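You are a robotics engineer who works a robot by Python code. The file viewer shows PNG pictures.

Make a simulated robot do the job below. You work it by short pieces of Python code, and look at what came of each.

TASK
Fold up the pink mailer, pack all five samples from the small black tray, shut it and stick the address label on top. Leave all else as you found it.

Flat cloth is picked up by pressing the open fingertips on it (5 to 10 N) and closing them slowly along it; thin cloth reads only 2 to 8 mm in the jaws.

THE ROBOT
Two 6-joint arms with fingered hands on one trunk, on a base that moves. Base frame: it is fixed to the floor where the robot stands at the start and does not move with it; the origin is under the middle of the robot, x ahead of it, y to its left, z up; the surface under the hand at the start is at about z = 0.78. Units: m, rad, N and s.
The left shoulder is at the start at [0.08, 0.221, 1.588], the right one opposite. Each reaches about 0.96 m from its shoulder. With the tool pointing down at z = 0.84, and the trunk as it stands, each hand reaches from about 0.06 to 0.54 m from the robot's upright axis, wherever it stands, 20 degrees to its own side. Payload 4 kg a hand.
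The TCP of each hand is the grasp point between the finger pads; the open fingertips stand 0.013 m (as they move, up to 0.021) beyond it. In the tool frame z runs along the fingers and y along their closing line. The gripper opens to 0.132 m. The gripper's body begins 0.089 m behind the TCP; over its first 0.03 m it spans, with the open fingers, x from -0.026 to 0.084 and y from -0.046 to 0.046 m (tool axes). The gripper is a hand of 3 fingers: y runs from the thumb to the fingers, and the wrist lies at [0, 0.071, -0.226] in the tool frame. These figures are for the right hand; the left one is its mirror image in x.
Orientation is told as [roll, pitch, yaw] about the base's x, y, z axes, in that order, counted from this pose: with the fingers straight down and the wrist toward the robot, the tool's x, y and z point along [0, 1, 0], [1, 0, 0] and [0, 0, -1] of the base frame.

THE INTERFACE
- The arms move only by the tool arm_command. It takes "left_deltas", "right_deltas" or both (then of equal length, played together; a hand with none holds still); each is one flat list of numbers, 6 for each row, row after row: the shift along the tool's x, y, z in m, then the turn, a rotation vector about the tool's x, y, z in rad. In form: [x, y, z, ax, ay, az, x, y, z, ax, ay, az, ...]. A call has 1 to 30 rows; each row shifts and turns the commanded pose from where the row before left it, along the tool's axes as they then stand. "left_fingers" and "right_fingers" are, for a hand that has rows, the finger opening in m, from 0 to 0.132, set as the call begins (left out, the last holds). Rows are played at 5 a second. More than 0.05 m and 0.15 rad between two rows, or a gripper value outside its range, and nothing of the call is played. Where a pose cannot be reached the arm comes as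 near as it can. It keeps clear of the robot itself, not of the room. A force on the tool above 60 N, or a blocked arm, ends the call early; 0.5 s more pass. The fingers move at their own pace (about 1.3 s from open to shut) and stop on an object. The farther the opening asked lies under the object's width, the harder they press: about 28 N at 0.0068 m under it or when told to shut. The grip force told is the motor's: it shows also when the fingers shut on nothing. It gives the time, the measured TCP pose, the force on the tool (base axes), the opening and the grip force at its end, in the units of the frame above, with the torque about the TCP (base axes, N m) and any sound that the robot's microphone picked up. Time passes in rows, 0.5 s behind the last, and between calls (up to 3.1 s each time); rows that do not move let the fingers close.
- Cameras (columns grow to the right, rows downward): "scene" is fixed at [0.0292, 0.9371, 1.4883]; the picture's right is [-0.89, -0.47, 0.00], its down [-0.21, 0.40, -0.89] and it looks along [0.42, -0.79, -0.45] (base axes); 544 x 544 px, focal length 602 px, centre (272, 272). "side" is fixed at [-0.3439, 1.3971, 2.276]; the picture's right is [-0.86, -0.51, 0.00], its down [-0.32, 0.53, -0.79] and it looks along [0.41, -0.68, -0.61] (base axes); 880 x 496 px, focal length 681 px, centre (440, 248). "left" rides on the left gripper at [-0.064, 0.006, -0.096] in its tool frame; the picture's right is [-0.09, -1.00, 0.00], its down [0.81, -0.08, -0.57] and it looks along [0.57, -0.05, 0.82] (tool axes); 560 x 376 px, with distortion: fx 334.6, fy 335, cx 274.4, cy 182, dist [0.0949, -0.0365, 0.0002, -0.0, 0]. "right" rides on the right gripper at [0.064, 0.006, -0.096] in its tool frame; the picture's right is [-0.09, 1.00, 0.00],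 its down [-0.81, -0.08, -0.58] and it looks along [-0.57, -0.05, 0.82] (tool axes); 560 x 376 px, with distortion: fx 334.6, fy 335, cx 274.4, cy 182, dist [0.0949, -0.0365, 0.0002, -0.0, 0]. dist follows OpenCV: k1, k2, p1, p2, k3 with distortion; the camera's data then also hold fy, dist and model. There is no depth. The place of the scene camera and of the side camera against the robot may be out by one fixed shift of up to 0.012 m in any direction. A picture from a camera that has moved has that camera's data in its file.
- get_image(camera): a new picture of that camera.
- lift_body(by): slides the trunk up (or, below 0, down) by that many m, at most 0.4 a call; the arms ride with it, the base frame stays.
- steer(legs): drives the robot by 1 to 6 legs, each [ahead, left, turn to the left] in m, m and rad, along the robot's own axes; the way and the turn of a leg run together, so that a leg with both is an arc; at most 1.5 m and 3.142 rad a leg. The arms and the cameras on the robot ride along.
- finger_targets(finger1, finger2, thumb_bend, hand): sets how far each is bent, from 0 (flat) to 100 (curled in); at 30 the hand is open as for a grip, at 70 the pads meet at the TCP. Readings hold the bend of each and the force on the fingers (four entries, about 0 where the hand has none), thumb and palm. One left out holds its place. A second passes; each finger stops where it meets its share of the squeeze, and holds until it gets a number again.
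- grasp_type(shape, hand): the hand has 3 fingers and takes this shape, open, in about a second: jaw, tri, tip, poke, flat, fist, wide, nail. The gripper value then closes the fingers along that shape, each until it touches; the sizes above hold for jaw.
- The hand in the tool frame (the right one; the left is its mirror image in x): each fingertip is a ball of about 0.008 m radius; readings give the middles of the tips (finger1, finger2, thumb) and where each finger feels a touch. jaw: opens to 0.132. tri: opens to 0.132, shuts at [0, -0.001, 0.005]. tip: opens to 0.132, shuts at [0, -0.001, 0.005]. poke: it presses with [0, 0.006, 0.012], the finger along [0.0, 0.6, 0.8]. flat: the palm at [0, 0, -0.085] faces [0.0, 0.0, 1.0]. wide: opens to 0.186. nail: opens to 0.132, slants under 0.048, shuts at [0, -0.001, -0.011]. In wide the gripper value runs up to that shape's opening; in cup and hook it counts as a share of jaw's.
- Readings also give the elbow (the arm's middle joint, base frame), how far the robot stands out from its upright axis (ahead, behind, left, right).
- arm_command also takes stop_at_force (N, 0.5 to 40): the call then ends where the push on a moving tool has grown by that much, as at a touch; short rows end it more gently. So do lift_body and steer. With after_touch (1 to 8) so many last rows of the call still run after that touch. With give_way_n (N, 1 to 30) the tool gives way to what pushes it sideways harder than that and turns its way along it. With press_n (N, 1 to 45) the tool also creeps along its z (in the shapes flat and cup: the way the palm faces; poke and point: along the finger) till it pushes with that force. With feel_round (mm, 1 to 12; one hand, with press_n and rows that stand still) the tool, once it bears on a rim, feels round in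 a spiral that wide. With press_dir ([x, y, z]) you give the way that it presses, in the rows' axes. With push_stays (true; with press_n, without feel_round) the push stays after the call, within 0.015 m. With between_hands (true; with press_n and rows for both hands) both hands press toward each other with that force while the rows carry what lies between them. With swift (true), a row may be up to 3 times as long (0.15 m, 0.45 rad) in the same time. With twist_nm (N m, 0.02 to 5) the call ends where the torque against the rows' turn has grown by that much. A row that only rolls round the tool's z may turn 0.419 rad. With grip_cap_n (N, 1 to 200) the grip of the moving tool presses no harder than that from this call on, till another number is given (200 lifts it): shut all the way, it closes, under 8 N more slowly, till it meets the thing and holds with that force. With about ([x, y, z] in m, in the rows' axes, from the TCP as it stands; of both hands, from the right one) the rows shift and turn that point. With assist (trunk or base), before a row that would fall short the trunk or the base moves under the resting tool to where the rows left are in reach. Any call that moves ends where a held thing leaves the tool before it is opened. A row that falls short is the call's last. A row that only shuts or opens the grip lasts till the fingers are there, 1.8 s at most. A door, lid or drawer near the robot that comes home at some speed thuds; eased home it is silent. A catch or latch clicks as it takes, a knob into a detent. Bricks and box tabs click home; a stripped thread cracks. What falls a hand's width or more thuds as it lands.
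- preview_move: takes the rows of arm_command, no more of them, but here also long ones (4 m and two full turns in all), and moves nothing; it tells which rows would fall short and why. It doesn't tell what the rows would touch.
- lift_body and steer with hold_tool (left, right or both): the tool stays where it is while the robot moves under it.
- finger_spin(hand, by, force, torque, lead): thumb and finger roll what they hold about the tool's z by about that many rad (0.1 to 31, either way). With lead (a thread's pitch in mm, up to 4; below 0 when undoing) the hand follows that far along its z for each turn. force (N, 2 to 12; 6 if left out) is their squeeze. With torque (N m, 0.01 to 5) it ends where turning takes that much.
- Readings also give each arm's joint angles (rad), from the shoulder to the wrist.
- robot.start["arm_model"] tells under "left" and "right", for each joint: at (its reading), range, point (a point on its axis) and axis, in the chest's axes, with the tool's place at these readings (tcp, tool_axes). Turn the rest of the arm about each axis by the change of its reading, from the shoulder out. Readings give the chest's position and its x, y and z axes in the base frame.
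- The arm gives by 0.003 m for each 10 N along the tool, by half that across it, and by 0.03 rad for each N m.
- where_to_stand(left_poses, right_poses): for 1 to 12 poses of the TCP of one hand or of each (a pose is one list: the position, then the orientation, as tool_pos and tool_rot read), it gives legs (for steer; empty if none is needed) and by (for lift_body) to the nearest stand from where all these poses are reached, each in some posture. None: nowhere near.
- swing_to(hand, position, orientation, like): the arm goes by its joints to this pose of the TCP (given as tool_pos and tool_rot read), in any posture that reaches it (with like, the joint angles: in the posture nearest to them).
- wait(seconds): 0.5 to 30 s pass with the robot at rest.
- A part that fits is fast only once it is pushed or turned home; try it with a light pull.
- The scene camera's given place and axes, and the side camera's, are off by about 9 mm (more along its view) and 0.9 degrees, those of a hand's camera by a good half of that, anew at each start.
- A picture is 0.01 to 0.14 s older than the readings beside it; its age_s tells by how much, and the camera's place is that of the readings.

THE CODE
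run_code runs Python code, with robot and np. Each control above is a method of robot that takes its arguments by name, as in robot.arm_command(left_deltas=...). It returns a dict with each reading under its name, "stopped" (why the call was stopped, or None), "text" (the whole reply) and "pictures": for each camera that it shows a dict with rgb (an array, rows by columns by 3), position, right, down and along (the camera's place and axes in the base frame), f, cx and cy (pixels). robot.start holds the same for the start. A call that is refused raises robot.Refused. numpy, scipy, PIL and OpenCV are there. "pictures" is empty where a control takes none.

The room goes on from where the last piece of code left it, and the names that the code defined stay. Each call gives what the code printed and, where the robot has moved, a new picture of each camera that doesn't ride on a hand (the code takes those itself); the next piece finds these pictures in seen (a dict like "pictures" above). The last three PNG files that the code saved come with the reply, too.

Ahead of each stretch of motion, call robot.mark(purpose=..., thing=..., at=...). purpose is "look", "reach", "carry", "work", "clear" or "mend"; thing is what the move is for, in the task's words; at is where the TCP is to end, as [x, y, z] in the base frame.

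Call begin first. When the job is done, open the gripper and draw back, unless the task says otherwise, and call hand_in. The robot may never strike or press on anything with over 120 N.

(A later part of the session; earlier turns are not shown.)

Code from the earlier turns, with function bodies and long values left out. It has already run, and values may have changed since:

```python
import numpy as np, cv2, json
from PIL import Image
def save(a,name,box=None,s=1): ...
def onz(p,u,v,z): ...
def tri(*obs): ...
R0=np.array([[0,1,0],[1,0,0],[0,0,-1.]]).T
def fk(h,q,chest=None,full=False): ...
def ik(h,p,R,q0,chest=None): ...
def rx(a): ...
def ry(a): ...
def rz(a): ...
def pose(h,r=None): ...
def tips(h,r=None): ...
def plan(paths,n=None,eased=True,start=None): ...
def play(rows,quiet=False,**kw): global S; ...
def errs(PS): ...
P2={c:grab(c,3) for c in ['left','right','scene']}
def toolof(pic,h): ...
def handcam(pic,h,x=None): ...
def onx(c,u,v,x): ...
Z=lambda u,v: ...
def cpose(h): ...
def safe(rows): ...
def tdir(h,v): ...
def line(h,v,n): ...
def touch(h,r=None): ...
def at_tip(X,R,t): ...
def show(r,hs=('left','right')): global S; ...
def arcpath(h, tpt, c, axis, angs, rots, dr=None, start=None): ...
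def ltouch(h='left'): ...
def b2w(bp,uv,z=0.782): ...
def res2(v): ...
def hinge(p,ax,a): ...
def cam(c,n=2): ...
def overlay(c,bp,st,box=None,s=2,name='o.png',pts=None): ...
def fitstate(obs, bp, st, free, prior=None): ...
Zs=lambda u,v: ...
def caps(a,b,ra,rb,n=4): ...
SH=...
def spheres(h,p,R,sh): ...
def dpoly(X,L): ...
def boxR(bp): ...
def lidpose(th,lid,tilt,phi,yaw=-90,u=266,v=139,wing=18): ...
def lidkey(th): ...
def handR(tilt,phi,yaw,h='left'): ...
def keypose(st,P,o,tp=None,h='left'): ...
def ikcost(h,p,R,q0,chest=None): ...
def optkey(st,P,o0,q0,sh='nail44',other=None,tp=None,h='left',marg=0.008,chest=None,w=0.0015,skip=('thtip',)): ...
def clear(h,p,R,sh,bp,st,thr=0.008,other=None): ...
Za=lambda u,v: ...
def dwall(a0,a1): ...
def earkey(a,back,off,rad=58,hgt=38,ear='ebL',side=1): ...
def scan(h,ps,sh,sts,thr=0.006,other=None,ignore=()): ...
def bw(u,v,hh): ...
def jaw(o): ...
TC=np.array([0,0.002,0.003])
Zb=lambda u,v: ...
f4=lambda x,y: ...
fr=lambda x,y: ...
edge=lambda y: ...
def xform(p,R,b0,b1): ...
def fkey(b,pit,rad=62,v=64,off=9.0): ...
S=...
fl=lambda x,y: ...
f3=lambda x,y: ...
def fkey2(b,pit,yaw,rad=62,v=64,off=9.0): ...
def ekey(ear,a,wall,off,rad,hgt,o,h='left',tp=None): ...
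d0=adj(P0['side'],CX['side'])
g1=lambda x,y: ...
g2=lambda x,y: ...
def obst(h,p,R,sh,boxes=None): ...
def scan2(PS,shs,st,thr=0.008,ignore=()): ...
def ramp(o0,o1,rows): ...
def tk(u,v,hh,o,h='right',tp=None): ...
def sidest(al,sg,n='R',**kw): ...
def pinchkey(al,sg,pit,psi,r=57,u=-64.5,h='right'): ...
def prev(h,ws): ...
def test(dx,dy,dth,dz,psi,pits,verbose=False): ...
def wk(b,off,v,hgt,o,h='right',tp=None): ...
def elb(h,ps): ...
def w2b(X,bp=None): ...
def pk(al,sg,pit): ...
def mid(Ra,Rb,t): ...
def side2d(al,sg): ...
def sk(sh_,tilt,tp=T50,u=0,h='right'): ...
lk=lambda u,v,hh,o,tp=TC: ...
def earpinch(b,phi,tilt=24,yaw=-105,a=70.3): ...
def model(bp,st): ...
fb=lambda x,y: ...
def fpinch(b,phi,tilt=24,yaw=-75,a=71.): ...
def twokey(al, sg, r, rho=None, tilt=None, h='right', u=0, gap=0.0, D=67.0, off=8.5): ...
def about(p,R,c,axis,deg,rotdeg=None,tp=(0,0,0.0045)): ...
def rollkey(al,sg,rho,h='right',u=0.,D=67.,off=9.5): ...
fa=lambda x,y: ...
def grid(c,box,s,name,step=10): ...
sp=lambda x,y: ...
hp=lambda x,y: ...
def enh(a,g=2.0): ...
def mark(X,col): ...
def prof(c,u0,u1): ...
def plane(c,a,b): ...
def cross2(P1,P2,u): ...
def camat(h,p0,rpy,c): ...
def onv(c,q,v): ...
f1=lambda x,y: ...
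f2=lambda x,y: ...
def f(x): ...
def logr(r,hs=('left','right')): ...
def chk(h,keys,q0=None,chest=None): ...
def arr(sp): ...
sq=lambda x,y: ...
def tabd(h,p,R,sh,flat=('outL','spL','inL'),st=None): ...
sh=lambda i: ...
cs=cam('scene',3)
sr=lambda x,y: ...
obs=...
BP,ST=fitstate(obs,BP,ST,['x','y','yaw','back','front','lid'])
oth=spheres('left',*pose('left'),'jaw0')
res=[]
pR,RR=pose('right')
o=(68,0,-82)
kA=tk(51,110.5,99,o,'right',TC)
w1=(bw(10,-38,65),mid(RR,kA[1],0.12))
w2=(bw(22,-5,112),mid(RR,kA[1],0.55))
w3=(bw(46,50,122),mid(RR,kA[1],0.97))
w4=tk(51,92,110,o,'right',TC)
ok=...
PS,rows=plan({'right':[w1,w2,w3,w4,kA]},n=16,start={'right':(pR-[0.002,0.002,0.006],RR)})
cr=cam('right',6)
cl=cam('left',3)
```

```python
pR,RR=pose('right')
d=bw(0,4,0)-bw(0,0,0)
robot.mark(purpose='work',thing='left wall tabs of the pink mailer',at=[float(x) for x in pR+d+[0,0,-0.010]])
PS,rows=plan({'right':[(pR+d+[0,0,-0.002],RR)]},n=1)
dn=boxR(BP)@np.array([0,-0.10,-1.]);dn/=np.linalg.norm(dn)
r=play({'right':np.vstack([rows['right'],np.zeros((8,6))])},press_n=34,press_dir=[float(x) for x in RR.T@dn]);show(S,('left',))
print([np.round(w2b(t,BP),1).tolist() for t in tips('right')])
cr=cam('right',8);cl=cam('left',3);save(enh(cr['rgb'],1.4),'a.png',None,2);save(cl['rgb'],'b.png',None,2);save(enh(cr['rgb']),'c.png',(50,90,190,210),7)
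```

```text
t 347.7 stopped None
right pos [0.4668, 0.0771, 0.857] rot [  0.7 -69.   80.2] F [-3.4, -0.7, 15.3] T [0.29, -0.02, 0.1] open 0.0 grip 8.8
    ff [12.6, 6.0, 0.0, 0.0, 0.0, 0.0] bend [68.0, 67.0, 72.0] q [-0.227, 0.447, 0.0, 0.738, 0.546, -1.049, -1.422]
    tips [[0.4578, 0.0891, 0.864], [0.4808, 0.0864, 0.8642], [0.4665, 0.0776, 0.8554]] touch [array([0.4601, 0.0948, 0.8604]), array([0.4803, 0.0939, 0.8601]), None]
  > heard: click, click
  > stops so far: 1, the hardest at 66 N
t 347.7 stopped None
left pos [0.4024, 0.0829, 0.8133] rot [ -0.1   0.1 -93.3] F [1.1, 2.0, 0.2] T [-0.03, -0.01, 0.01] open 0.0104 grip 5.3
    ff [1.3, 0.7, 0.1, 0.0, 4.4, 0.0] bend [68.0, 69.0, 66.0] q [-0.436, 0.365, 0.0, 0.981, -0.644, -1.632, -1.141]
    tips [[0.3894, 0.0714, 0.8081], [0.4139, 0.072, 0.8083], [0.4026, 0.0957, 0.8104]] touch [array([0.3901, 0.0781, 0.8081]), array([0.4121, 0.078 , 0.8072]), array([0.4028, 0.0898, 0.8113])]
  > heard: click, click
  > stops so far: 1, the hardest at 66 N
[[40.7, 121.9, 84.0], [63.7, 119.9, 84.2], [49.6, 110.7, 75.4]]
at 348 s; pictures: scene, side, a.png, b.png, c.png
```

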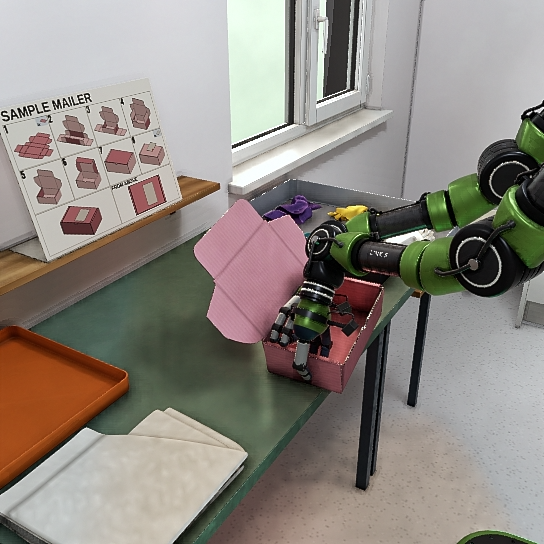

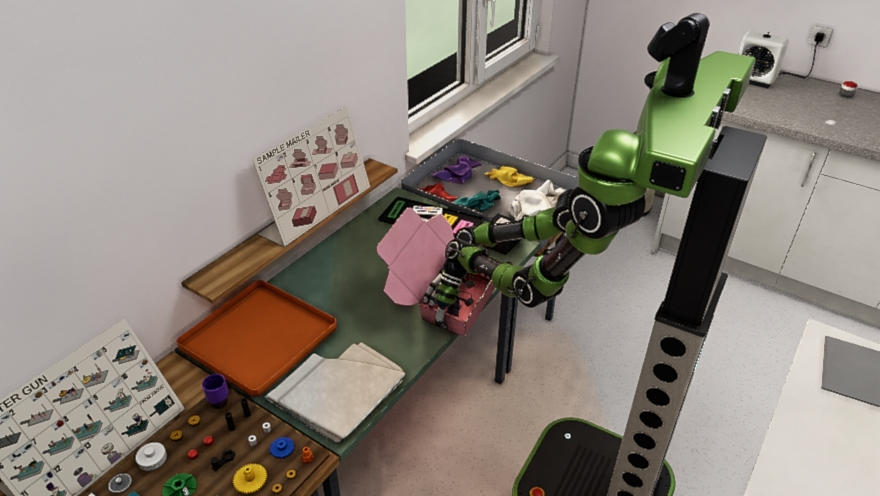

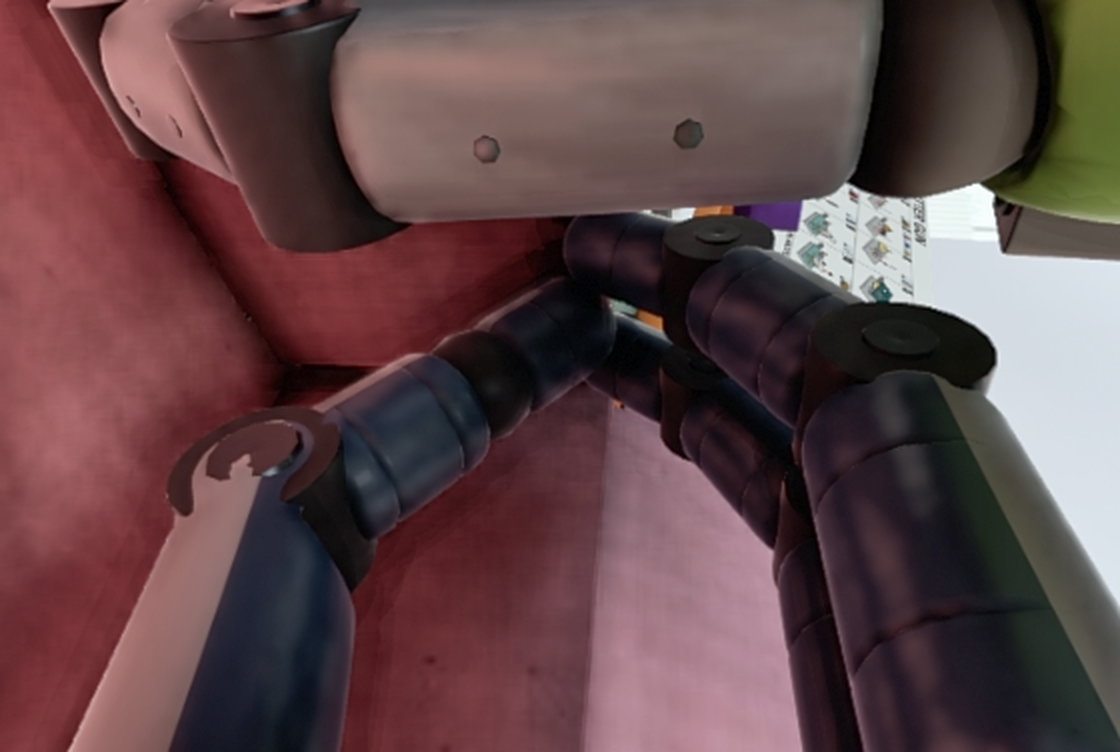

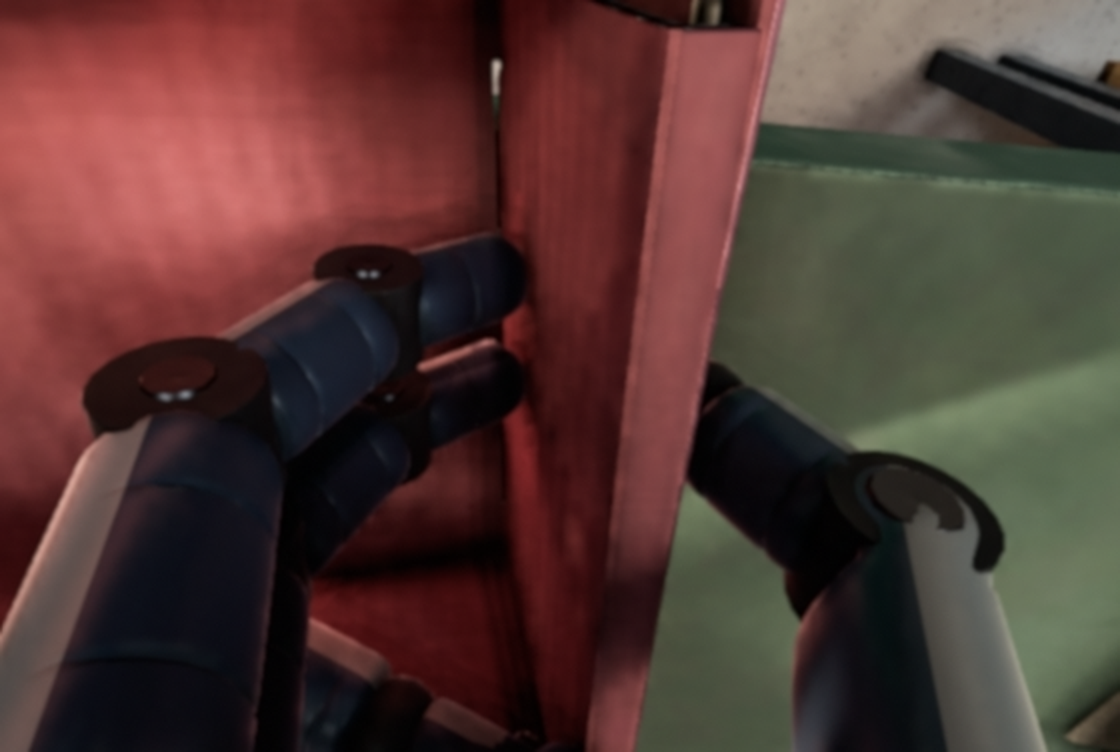

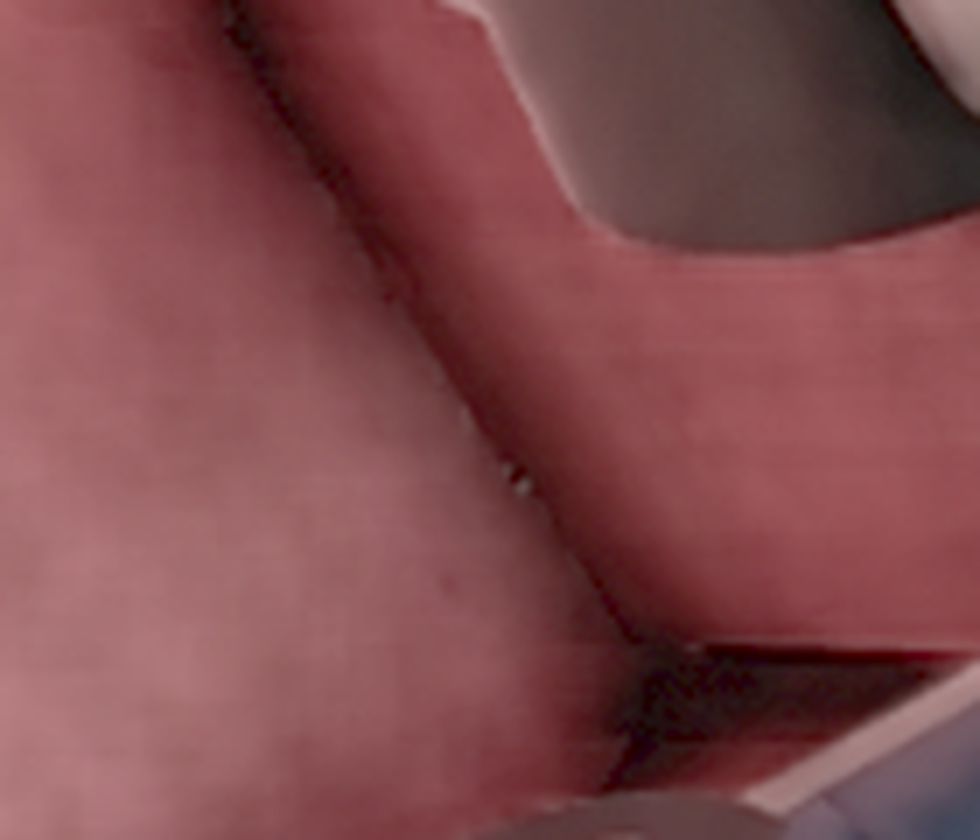

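```python
print(robot.get_image(camera='side')['text'])
pR,RR=pose('right')
k3=tk(47,92,108,(66,0,-82),'right',TC)
robot.mark(purpose='clear',thing='left wall of the pink mailer',at=[float(x) for x in k3[0]])
PS,rows=plan({'right':[(pR+np.array([-0.002,-0.004,0.016]),RR),(pR+np.array([-0.003,-0.008,0.028]),RR),(k3[0]+[0,0,0.004],k3[1])]},n=9)
r=play(rows);show(S,('left',))
cs=cam('scene',4);overlay(cs,BP,ST,(200,200,420,450),4,'c.png')
cr=cam('right',8);cl=cam('left',3);save(enh(cr['rgb'],1.4),'a.png',None,2);save(cl['rgb'],'b.png',None,2)
```

```text
taken
t 350.5 stopped None
right pos [0.4609, 0.0543, 0.8844] rot [  0.6 -65.4  79.7] F [0.8, 0.2, -0.1] T [0.01, 0.04, -0.01] open 0.0 grip 24.3
    ff [0.0, 0.1, 0.1, 0.0, 0.0, 0.1] bend [72.0, 72.0, 76.0] q [-0.206, 0.342, 0.0, 1.031, 0.436, -1.234, -1.309]
    tips [[0.4506, 0.0618, 0.8843], [0.4734, 0.0571, 0.885], [0.4606, 0.0549, 0.8863]] touch None
  > stops so far: 1, the hardest at 66 N
t 350.5 stopped None
left pos [0.4039, 0.0834, 0.8137] rot [ -0.2   0.2 -93.3] F [-0.4, -0.4, -0.7] T [0.03, -0.01, 0.03] open 0.0093 grip 5.7
    ff [2.5, 1.0, 0.1, 0.1, 3.6, 0.0] bend [67.0, 69.0, 67.0] q [-0.438, 0.363, 0.0, 0.988, -0.644, -1.635, -1.141]
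    tips [[0.3907, 0.0718, 0.8094], [0.4152, 0.0721, 0.8084], [0.4047, 0.0957, 0.8104]] touch [array([0.3919, 0.0781, 0.8089]), array([0.4145, 0.0788, 0.8089]), array([0.4053, 0.0883, 0.8094])]
  > stops so far: 1, the hardest at 66 N
at 353 s; pictures: scene, side, c.png, a.png, b.png
```

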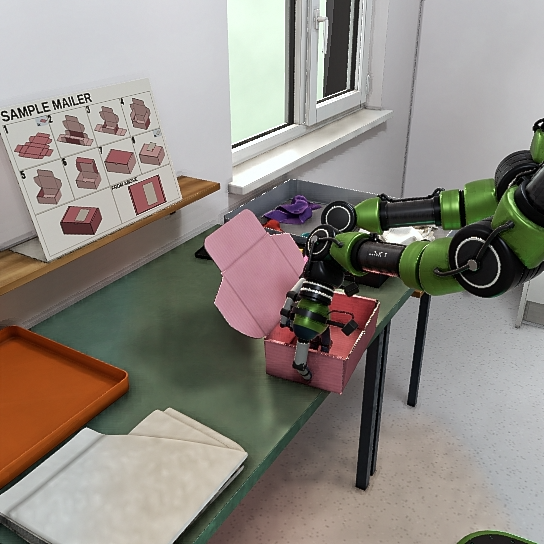

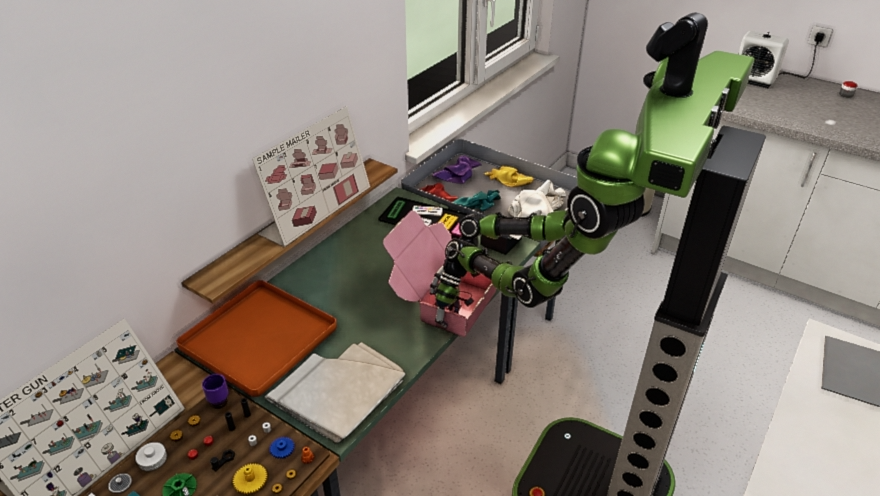

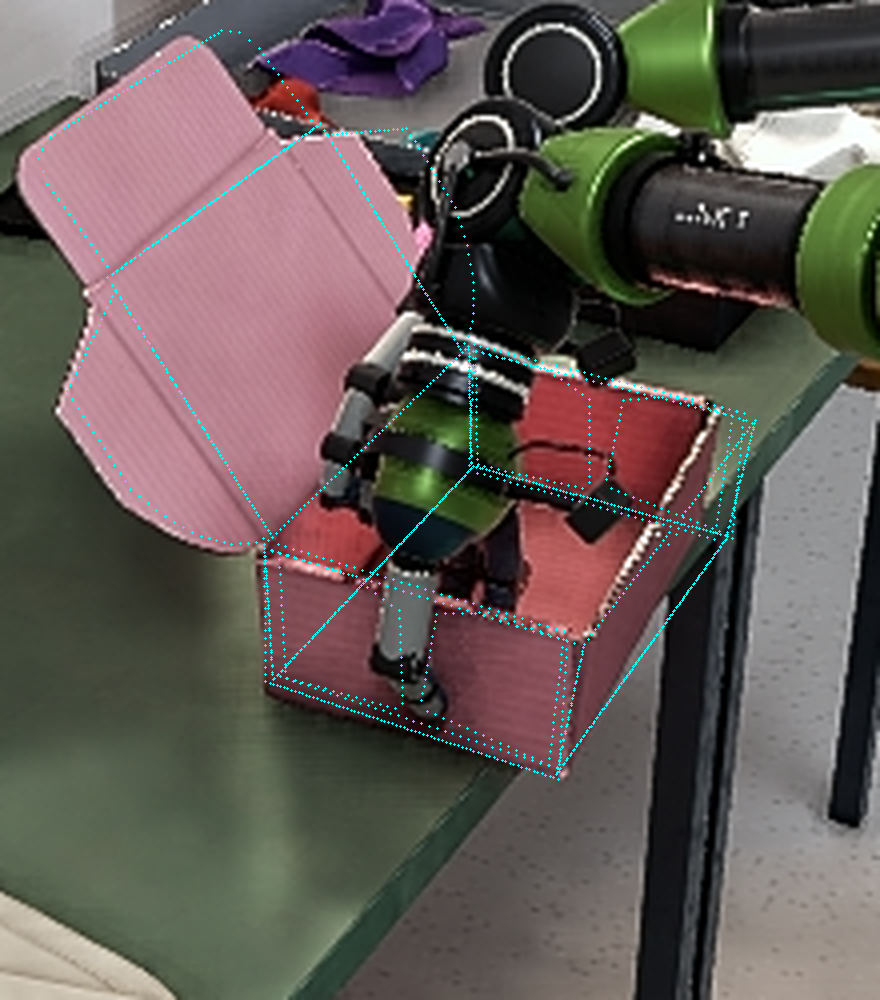

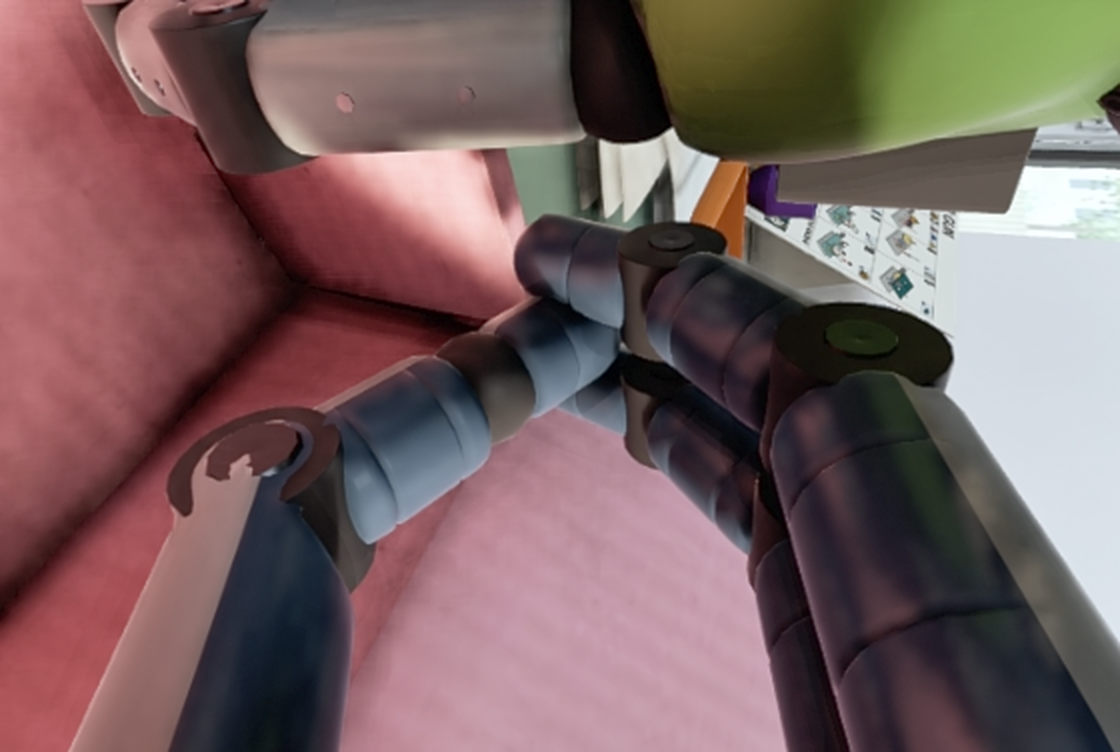

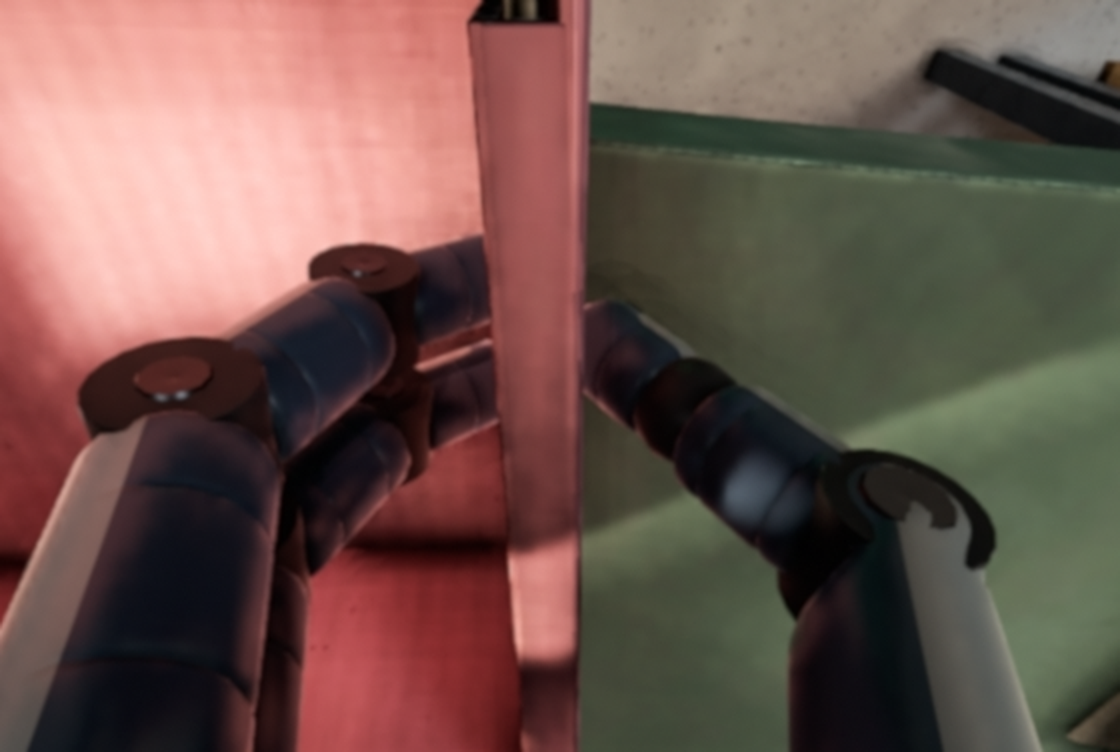

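```python
def grab(c,n=1):
    acc=None
    for i in range(n):
        r=robot.get_image(camera=c);p=r['pictures'][c]
        if r['text'].strip()!='taken': print('IMG:',r['text'])
        acc=p['rgb'].astype(float) if acc is None else acc+p['rgb']
    p=dict(p); p['rgb']=np.clip(acc/n,0,255).astype(np.uint8)
    return p
obs=[(cs,('wingL',275,177.4),sq(57,410)),(cs,('front',-155.7,116),sq(590,637)),(cs,('outL',-79.5,119),sq(565,773)),(cs,('outL',79.5,119),sq(266,694)),(cs,('front',-155.7,-116),sq(718,412)),(cs,('lid',306.5,108),sq(85,293)),(cs,('lid',306.5,-108),sq(275,133)),(cs,('wingR',275,-177.4),sq(357,135)),
(cl,('spL',-75.5,198,-1.5),hp(560,24))]
BP,ST=fitstate(obs,BP,ST,['x','y','yaw','back','front','lid','wingL','wingR'])
overlay(cs,BP,ST,(200,200,420,450),4,'c.png')
c2=handcam(P2['right'],'right');print(c2['position'])
save(c2['rgb'],'a.png',(100,0,560,200),3)
cd=cam('side',6);save(d0['rgb'],'b.png',(370,180,500,250),9)
```

```text
bp [ 0.4257 -0.0319] 3.25 {'back': np.float64(87.9), 'lid': np.float64(-36.7), 'wingL': np.float64(2.4), 'ebL': 90, 'flap': np.float64(-5.2), 'ebR': 90.0, 'front': np.float64(82.9), 'efL': 90, 'efR': 90.0, 'outR': 90, 'spR': 90, 'inR': 90, 'tip': 0.0, 'outL': 90, 'spL': 90, 'inL': 90, 'wingR': np.float64(0.1)} res [0.1, 0.2, -0.6, -0.2, -0.6, -0.3, -1.8, -1.2, 1.1, -1.3, 0.3, 0.4, -0.2, -0.3, -0.3, -0.5, 0.0, -0.2]
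[ 0.56662834 -0.29978781  1.05118914]
at 356 s; pictures: c.png, a.png, b.png
```

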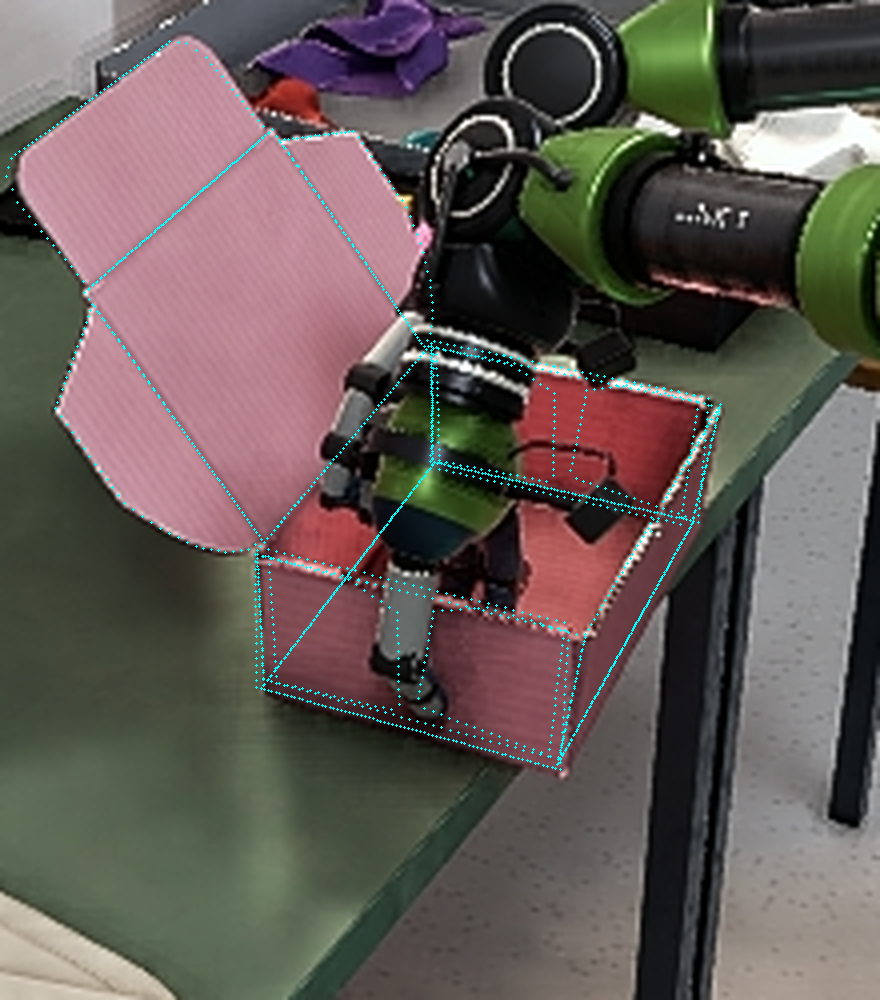

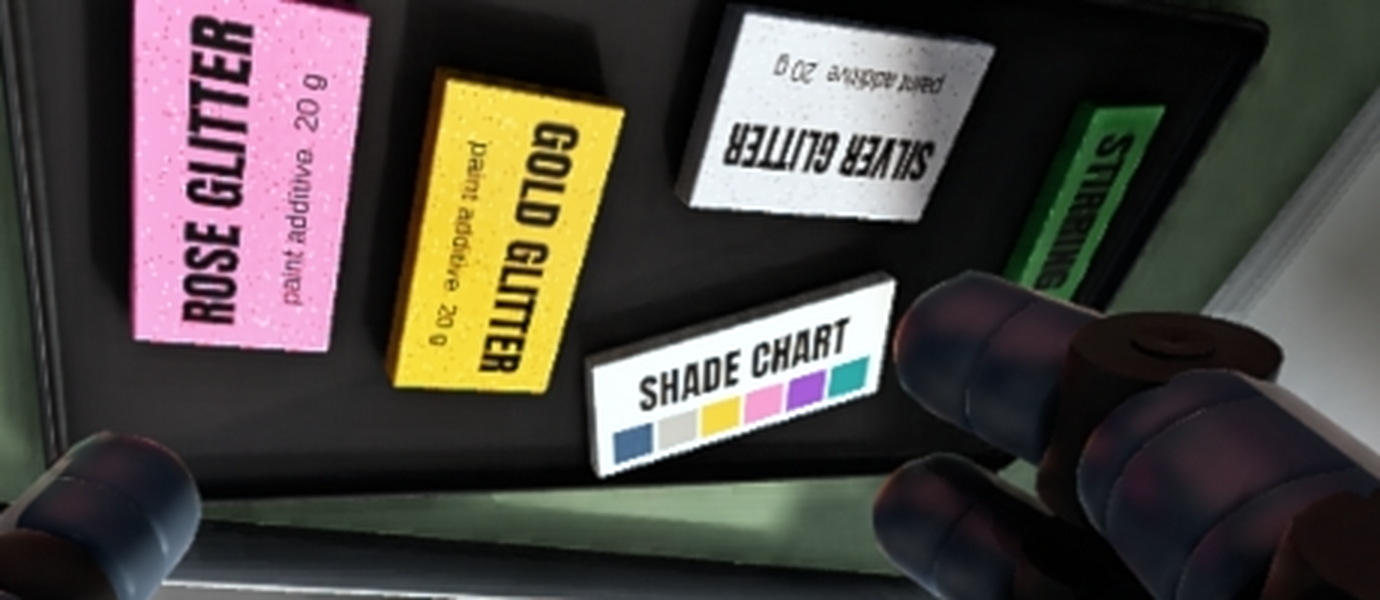

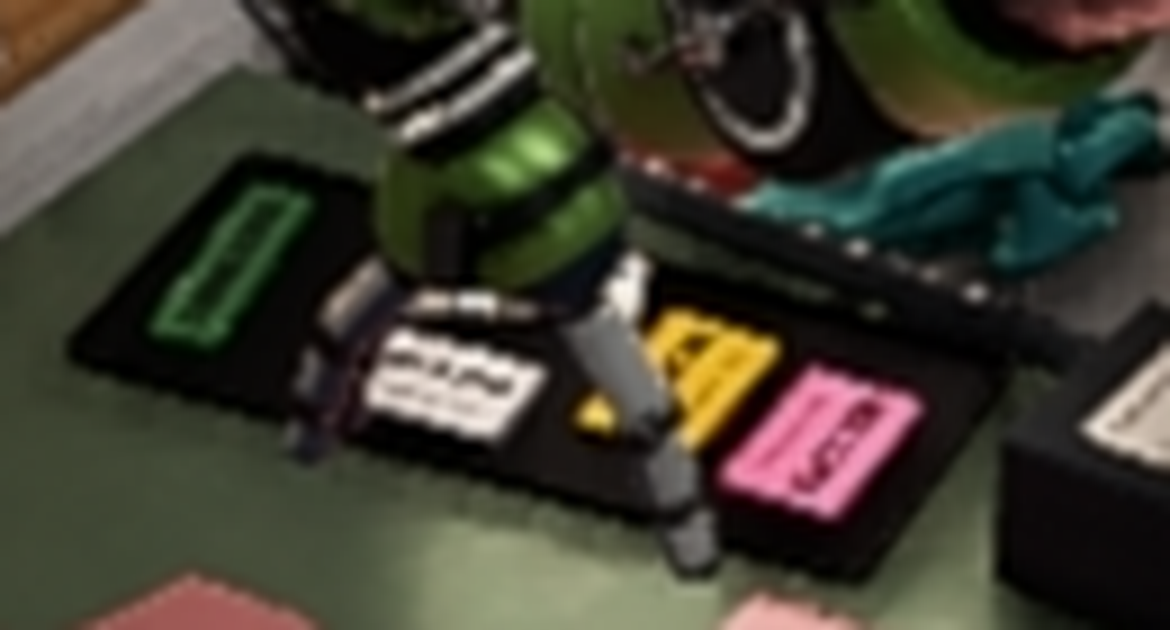

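```python
fp=lambda x,y:(100+x/3-0.5,y/3-0.5);fd=lambda x,y:(370+x/9-0.5,180+y/9-0.5)
dd=d0 if 'along' in d0 else None
print(dd['position'],cd['position'])
for nm,a,b_ in [('rose',(135,340),(922,403)),('rose',(330,351),(815,368)),('rose',(368,15),(722,470)),('gold',(393,386),(780,345)),('gold',(546,392),(678,312)),('gold',(624,107),(578,405)),('silver',(745,12),(503,428)),('silver',(688,205),(548,368)),('stick',(1165,104),(153,320)),('stick',(1093,107),(215,333))]:
    X,e=tri((c2,*fp(*a)),(dd,*fd(*b_)));print(nm,np.round(X,4),e)
SM={'rose':[(135,340),(330,351),(368,15)],'gold':[(393,386),(546,392),(624,107),(447,80)],'silver':[(688,205),(918,220),(995,43),(745,12)],'chart':[(602,476),(876,392),(896,278),(592,366)],'stick':[(1093,107),(1165,104),(1020,275),(1080,290)]}
for k,v in SM.items():
    P_=np.array([onz(c2,*fp(*q),0.797) for q in v]);print(k,np.round(P_[:,:2],4).tolist(),np.round(np.linalg.norm(np.diff(P_,axis=0),axis=1)*1000))
print([np.round(onz(dd,*fd(*q),0.797),3).tolist() for q in [(153,320),(215,333),(315,197),(257,185)]])
print('tray',[np.round(onz(dd,*fd(*q),0.79),3).tolist() for q in [(65,352),(240,152),(1005,372),(862,580)]],[np.round(onz(c2,*fp(*q),0.79),3).tolist() for q in [(1270,35),(1000,470),(45,440),(0,150),(200,500)]])
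```

```text
[-0.35045908  1.40792275  2.28318237] [-0.35045908  1.40792275  2.28318237]
rose [ 0.5927 -0.4308  0.7932] [array([ 1.1, -0.7]), array([ 0.2, -0.1])]
rose [ 0.6425 -0.4273  0.7948] [array([ 0.2, -0.1]), array([ 0., -0.])]
rose [ 0.6367 -0.3415  0.7982] [array([ 1.9, -0.2]), array([0.3, 0.1])]
gold [ 0.6644 -0.4375  0.7923] [array([ 0.7, -0.1]), array([0.1, 0. ])]
gold [ 0.7126 -0.4332  0.795 ] [array([-0.3, -0. ]), array([-0.1, -0.1])]
gold [ 0.7073 -0.3466  0.8005] [array([3. , 0.5]), array([0.5, 0.3])]
silver [ 0.7295 -0.3192  0.7997] [array([-0.5, -0.1]), array([-0.1, -0.1])]
silver [ 0.7372 -0.3685  0.7964] [array([0.2, 0.1]), array([ 0., -0.])]
stick [ 0.8968 -0.3122  0.7959] [array([1.6, 1.2]), array([0.2, 0.4])]
stick [ 0.8695 -0.3184  0.7951] [array([1.8, 1.3]), array([0.2, 0.5])]
rose [[0.5915, -0.4295], [0.6416, -0.4263], [0.6358, -0.3421]] [50. 84.]
gold [[0.662, -0.4352], [0.7118, -0.4321], [0.7065, -0.3474], [0.6575, -0.3512]] [50. 85. 49.]
silver [[0.7366, -0.3683], [0.8207, -0.3597], [0.8148, -0.3095], [0.7316, -0.3194]] [85. 50. 84.]
chart [[0.7437, -0.4622], [0.8422, -0.4197], [0.8242, -0.3786], [0.7246, -0.4216]] [107.  45. 108.]
stick [[0.8641, -0.3177], [0.8923, -0.3117], [0.876, -0.3707], [0.9078, -0.3722]] [29. 61. 32.]
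[[0.898, -0.313, 0.797], [0.871, -0.318, 0.797], [0.89, -0.426, 0.797], [0.917, -0.421, 0.797]]
tray [[0.923, -0.283, 0.79], [0.943, -0.447, 0.79], [0.576, -0.471, 0.79], [0.559, -0.315, 0.79]] [[0.927, -0.286, 0.79], [0.938, -0.453, 0.79], [0.572, -0.466, 0.79], [0.562, -0.39, 0.79], [0.614, -0.484, 0.79]]
at 356 s; pictures: none, as the robot has not moved
```

```python
cs=cam('scene',6)
save(cs['rgb'],'a.png',(140,130,320,270),6);save(cd['rgb'],'b.png',(340,110,500,230),7)
```

```text
at 358 s; pictures: a.png, b.png
```

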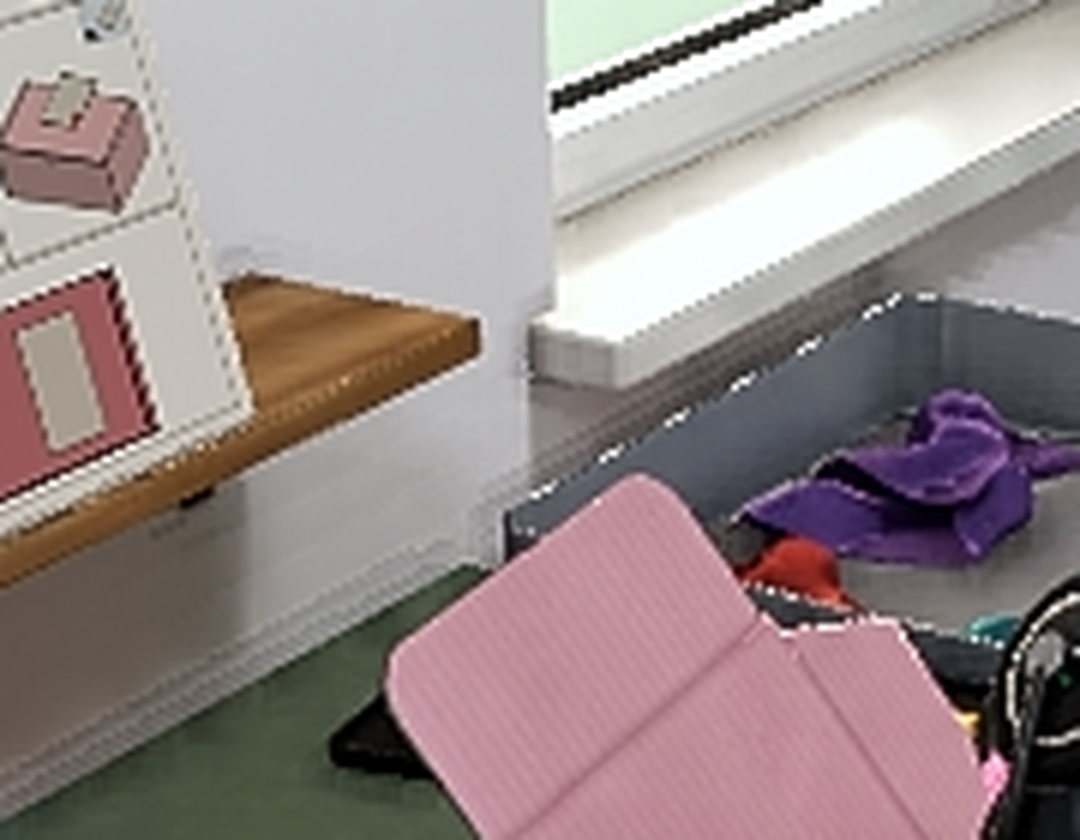

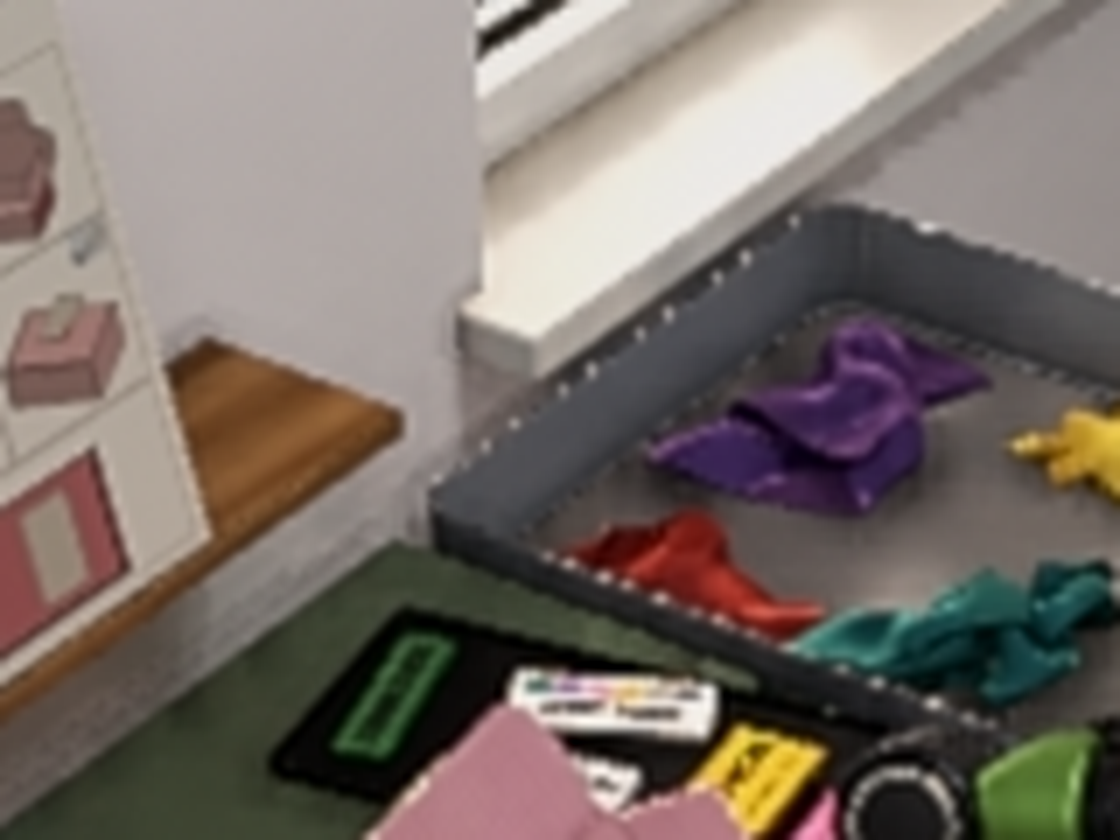

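```python
ga=lambda x,y:(140+x/6-0.5,130+y/6-0.5);gb=lambda x,y:(340+x/7-0.5,110+y/7-0.5)
for nm,a,b_ in [('shelf front corner',(480,318),(402,408)),('shelf fc bottom',(481,352),(403,432)),('shelf wall corner',(247,273),(210,337)),('card bottom right',(253,412),(213,538)),('sill front',(615,343),(535,340)),('sill wall',(530,320),(460,310)),('table corner',(470,563),(395,540)),('bin corner',(505,512),(432,492)),('tray corner',(330,745),(270,762))]:
    X,e=tri((cs,*ga(*a)),(cd,*gb(*b_)));print(nm,np.round(X,4),e)
print('bin rim',[np.round(onz(cd,*gb(*q),0.825),3).tolist() for q in [(600,578),(880,685),(985,722)]])
print('sticks',[np.round(onz(cd,*gb(*q),0.796),4).tolist() for q in [(335,737),(386,748),(458,640),(410,630)]])
print('chart',[np.round(onz(cd,*gb(*q),0.796),4).tolist() for q in [(517,668),(722,680),(712,737)]])
```

```text
shelf front corner [ 0.8853 -0.3762  0.9762] [array([ 0.3, -0. ]), array([-0.2, -0.1])]
shelf fc bottom [ 0.8885 -0.3807  0.9581] [array([0.3, 0. ]), array([-0.2, -0.1])]
shelf wall corner [ 1.0168 -0.3841  0.9759] [array([ 1.1, -0. ]), array([-0.8, -0. ])]
card bottom right [ 0.8928 -0.2128  0.9829] [array([ 0.9, -0. ]), array([-0.7, -0. ])]
sill front [ 0.9471 -0.6014  0.8856] [array([0.5, 0. ]), array([-0.4, -0.1])]
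sill wall [ 0.9984 -0.6012  0.8904] [array([0.5, 0. ]), array([-0.5, -0.1])]
table corner [ 0.9828 -0.5056  0.7904] [array([-0., -0.]), array([-0., -0.])]
bin corner [ 0.9769 -0.5345  0.8095] [array([0.4, 0. ]), array([-0.3, -0.1])]
tray corner [ 0.9156 -0.2805  0.7954] [array([ 0.3, -0. ]), array([-0.2, -0. ])]
bin rim [[0.832, -0.487, 0.825], [0.647, -0.474, 0.825], [0.582, -0.472, 0.825]]
sticks [[0.8973, -0.3174, 0.796], [0.8678, -0.3228, 0.796], [0.8909, -0.4304, 0.796], [0.9195, -0.4252, 0.796]]
chart [[0.8478, -0.4237, 0.796], [0.7442, -0.4712, 0.796], [0.7213, -0.4213, 0.796]]
at 358 s; pictures: none, as the robot has not moved
```

```python
print(SH['jaw132'])
def gR(gam,pitch=0,side=0): return ry(-pitch)@rx(side)@rz(gam)@R0
SMP={'rose':(0.6137,-0.386,94),'gold':(0.6845,-0.3915,93.5),'silver':(0.776,-0.339,6),'chart':(0.795,-0.417,113.5),'stick':(0.897,-0.392,-170)}
def poses_pack(bx):
    P_=[]
    for k,(x,y,g) in SMP.items():
        R=gR(g,6,6) if k=='stick' else gR(g);P_.append((k,(np.array([x,y,0.796]),R),g))
    P_.append(('silverup',(np.array([0.76,-0.339,0.85]),gR(6,10)),6))
    for nm,u,v,hh,g in [('p90',0,0,16,90),('p90up',0,-20,125,90),('p0',0,0,29,0),('p-90',-10,0,42,-90),('p-90up',-10,-20,125,-90)]:
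        P_.append((nm,(np.array([bx+u/1000,-0.02+v/1000,0.78+hh/1000]),gR(g)),g))
    return P_
def chestpose(x,y,hd,z): return (np.array([x+0.0043,y-0.0022,z]),rz(hd))
def ikc(h,p,R,q0,ch):
    q,e=ik(h,p,R,q0,ch);el=ch[1].T@(fk(h,q,ch,True)[2][3]-ch[0])
    c=e*1000+max(0,abs(q[5])-1.93)*200+max(0,abs(q[6])-2.9)*100+max(0,0.35-abs(q[5]))*30+max(0,0.5-q[3])*50+max(0,q[3]-2.4)*50
    c+=max(0,min(-0.005-el[0],0.28-abs(el[1])))*1000
    return c,q,el
res=[]
for x in (0.12,0.17,0.22,0.27):
 for y in (0,-0.05):
  for z in (1.59,1.54,1.49,1.44):
    ch=chestpose(x,y,0,z);cs_=[]
    for nm,(p,R),g in poses_pack(0.49):
        c,q,el=ikc('right',p,R,[0,0.2,0,1.3,0,-1.6,-np.radians(g)],ch);cs_.append((round(c,1),nm))
    res.append((round(sum(c for c,_ in cs_),1),x,y,z,[c for c in cs_ if c[0]>0]))
res.sort(key=lambda r:r[0])
for r in res[:10]: print(r)
```

```text
{'th': [(-0.075, 0.004), (-0.071, -0.018), (-0.064, -0.048), (-0.037, -0.092)], 'f': [(0.074, 0.005), (0.072, -0.017), (0.063, -0.047), (0.034, -0.092)]}
(np.float64(69.1), 0.27, -0.05, 1.54, [(np.float64(14.5), 'silver'), (np.float64(2.7), 'stick'), (np.float64(51.9), 'p90up')])
(np.float64(83.1), 0.27, 0, 1.54, [(np.float64(18.6), 'silver'), (np.float64(21.0), 'stick'), (np.float64(43.5), 'p90up')])
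(np.float64(105.3), 0.27, 0, 1.49, [(np.float64(20.0), 'silverup'), (np.float64(19.0), 'p90'), (np.float64(64.1), 'p90up'), (np.float64(2.2), 'p0')])
(np.float64(112.1), 0.27, -0.05, 1.59, [(np.float64(40.9), 'silver'), (np.float64(44.2), 'stick'), (np.float64(27.0), 'p90up')])
(np.float64(115.1), 0.22, -0.05, 1.49, [(np.float64(15.8), 'silver'), (np.float64(0.8), 'stick'), (np.float64(14.6), 'silverup'), (np.float64(14.4), 'p90'), (np.float64(66.9), 'p90up'), (np.float64(2.6), 'p0')])
(np.float64(122.2), 0.22, -0.05, 1.54, [(np.float64(39.1), 'silver'), (np.float64(39.0), 'stick'), (np.float64(44.1), 'p90up')])
(np.float64(124.8), 0.27, -0.05, 1.49, [(np.float64(1.6), 'silver'), (np.float64(25.8), 'silverup'), (np.float64(23.4), 'p90'), (np.float64(74.0), 'p90up')])
(np.float64(125.1), 0.27, 0, 1.59, [(np.float64(45.0), 'silver'), (np.float64(5.1), 'chart'), (np.float64(54.4), 'stick'), (np.float64(20.6), 'p90up')])
(np.float64(127.9), 0.22, 0, 1.54, [(np.float64(43.1), 'silver'), (np.float64(49.1), 'stick'), (np.float64(35.7), 'p90up')])
(np.float64(128.0), 0.22, 0, 1.49, [(np.float64(19.8), 'silver'), (np.float64(19.4), 'stick'), (np.float64(8.7), 'silverup'), (np.float64(10.1), 'p90'), (np.float64(57.0), 'p90up'), (np.float64(13.0), 'p0')])
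at 358 s; pictures: none, as the robot has not moved
```

```python
def why(c,q,el): return '%.0f q4 %.2f q6 %.2f q7 %.2f el %d %d'%(c,q[3],q[5],q[6],el[0]*1000,el[1]*1000)
def ikg(p,R,g,ch): return ikc('right',p,R,[0,0.2,0,1.3,0,-1.6,float(np.clip(-np.radians(g),-2.8,2.8))],ch)
for x,y,z in [(0.27,-0.04,1.52),(0.32,-0.04,1.53),(0.36,-0.04,1.55)]:
    ch=chestpose(x,y,0,z);print(x,y,z)
    for nm,(p,R),g in poses_pack(0.58): print('   ',nm,why(*ikg(p,R,g,ch)))
    print('    silver flip',why(*ikg(np.array([0.776,-0.339,0.796]),gR(-174),-174,ch)))
print(S['stands out'])
Image.fromarray(cd['rgb']).resize((1760,992),Image.LANCZOS).save('a.png')
```

```text
0.27 -0.04 1.52
    rose 0 q4 1.55 q6 -1.19 q7 -1.61 el 21 -207
    gold 0 q4 1.38 q6 -1.22 q7 -1.59 el 89 -221
    silver 0 q4 0.60 q6 -1.78 q7 -0.22 el 287 -248
    chart 0 q4 1.06 q6 -0.94 q7 -1.86 el 185 -242
    stick 0 q4 0.65 q6 -0.57 q7 1.99 el 260 -286
    silverup 6 q4 1.26 q6 -1.96 q7 -0.28 el 184 -236
    p90 0 q4 1.22 q6 -1.87 q7 -0.64 el 116 -164
    p90up 45 q4 1.72 q6 -2.01 q7 -0.85 el 76 -218
    p0 0 q4 1.28 q6 -1.89 q7 0.70 el 123 -181
    p-90 0 q4 1.62 q6 -1.02 q7 1.99 el 35 -250
    p-90up 0 q4 1.93 q6 -1.24 q7 2.08 el 12 -262
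    silver flip 0 q4 1.29 q6 -0.67 q7 2.60 el 119 -229
0.32 -0.04 1.53
    rose 13 q4 1.61 q6 -1.12 q7 -1.60 el -17 -194
    gold 0 q4 1.46 q6 -1.18 q7 -1.59 el 45 -212
    silver 0 q4 0.88 q6 -1.86 q7 -0.25 el 222 -242
    chart 0 q4 1.20 q6 -0.93 q7 -1.89 el 136 -233
    stick 0 q4 0.89 q6 -0.64 q7 2.04 el 203 -271
    silverup 6 q4 1.40 q6 -1.96 q7 -0.30 el 135 -229
    p90 0 q4 1.27 q6 -1.89 q7 -0.53 el 97 -181
    p90up 49 q4 1.77 q6 -2.01 q7 -0.71 el 57 -246
    p0 0 q4 1.36 q6 -1.84 q7 0.77 el 94 -201
    p-90 0 q4 1.66 q6 -0.90 q7 2.08 el 17 -278
    p-90up 0 q4 1.97 q6 -1.12 q7 2.16 el -9 -295
    silver flip 0 q4 1.39 q6 -0.66 q7 2.53 el 75 -218
0.36 -0.04 1.55
    rose 34 q4 1.58 q6 -1.02 q7 -1.57 el -39 -181
    gold 0 q4 1.46 q6 -1.10 q7 -1.56 el 18 -204
    silver 0 q4 0.96 q6 -1.84 q7 -0.26 el 186 -238
    chart 0 q4 1.23 q6 -0.87 q7 -1.88 el 105 -227
    stick 0 q4 0.95 q6 -0.65 q7 1.96 el 172 -263
    silverup 0 q4 1.45 q6 -1.91 q7 -0.31 el 100 -223
    p90 0 q4 1.23 q6 -1.86 q7 -0.41 el 89 -188
    p90up 46 q4 1.75 q6 -2.01 q7 -0.57 el 54 -261
    p0 0 q4 1.35 q6 -1.74 q7 0.82 el 79 -215
    p-90 0 q4 1.63 q6 -0.77 q7 2.16 el 15 -298
    p-90up 0 q4 1.95 q6 -0.98 q7 2.25 el -14 -323
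    silver flip 0 q4 1.40 q6 -0.62 q7 2.43 el 48 -210
[0.614, 0.29, 0.316, 0.306]
at 358 s; pictures: a.png
```

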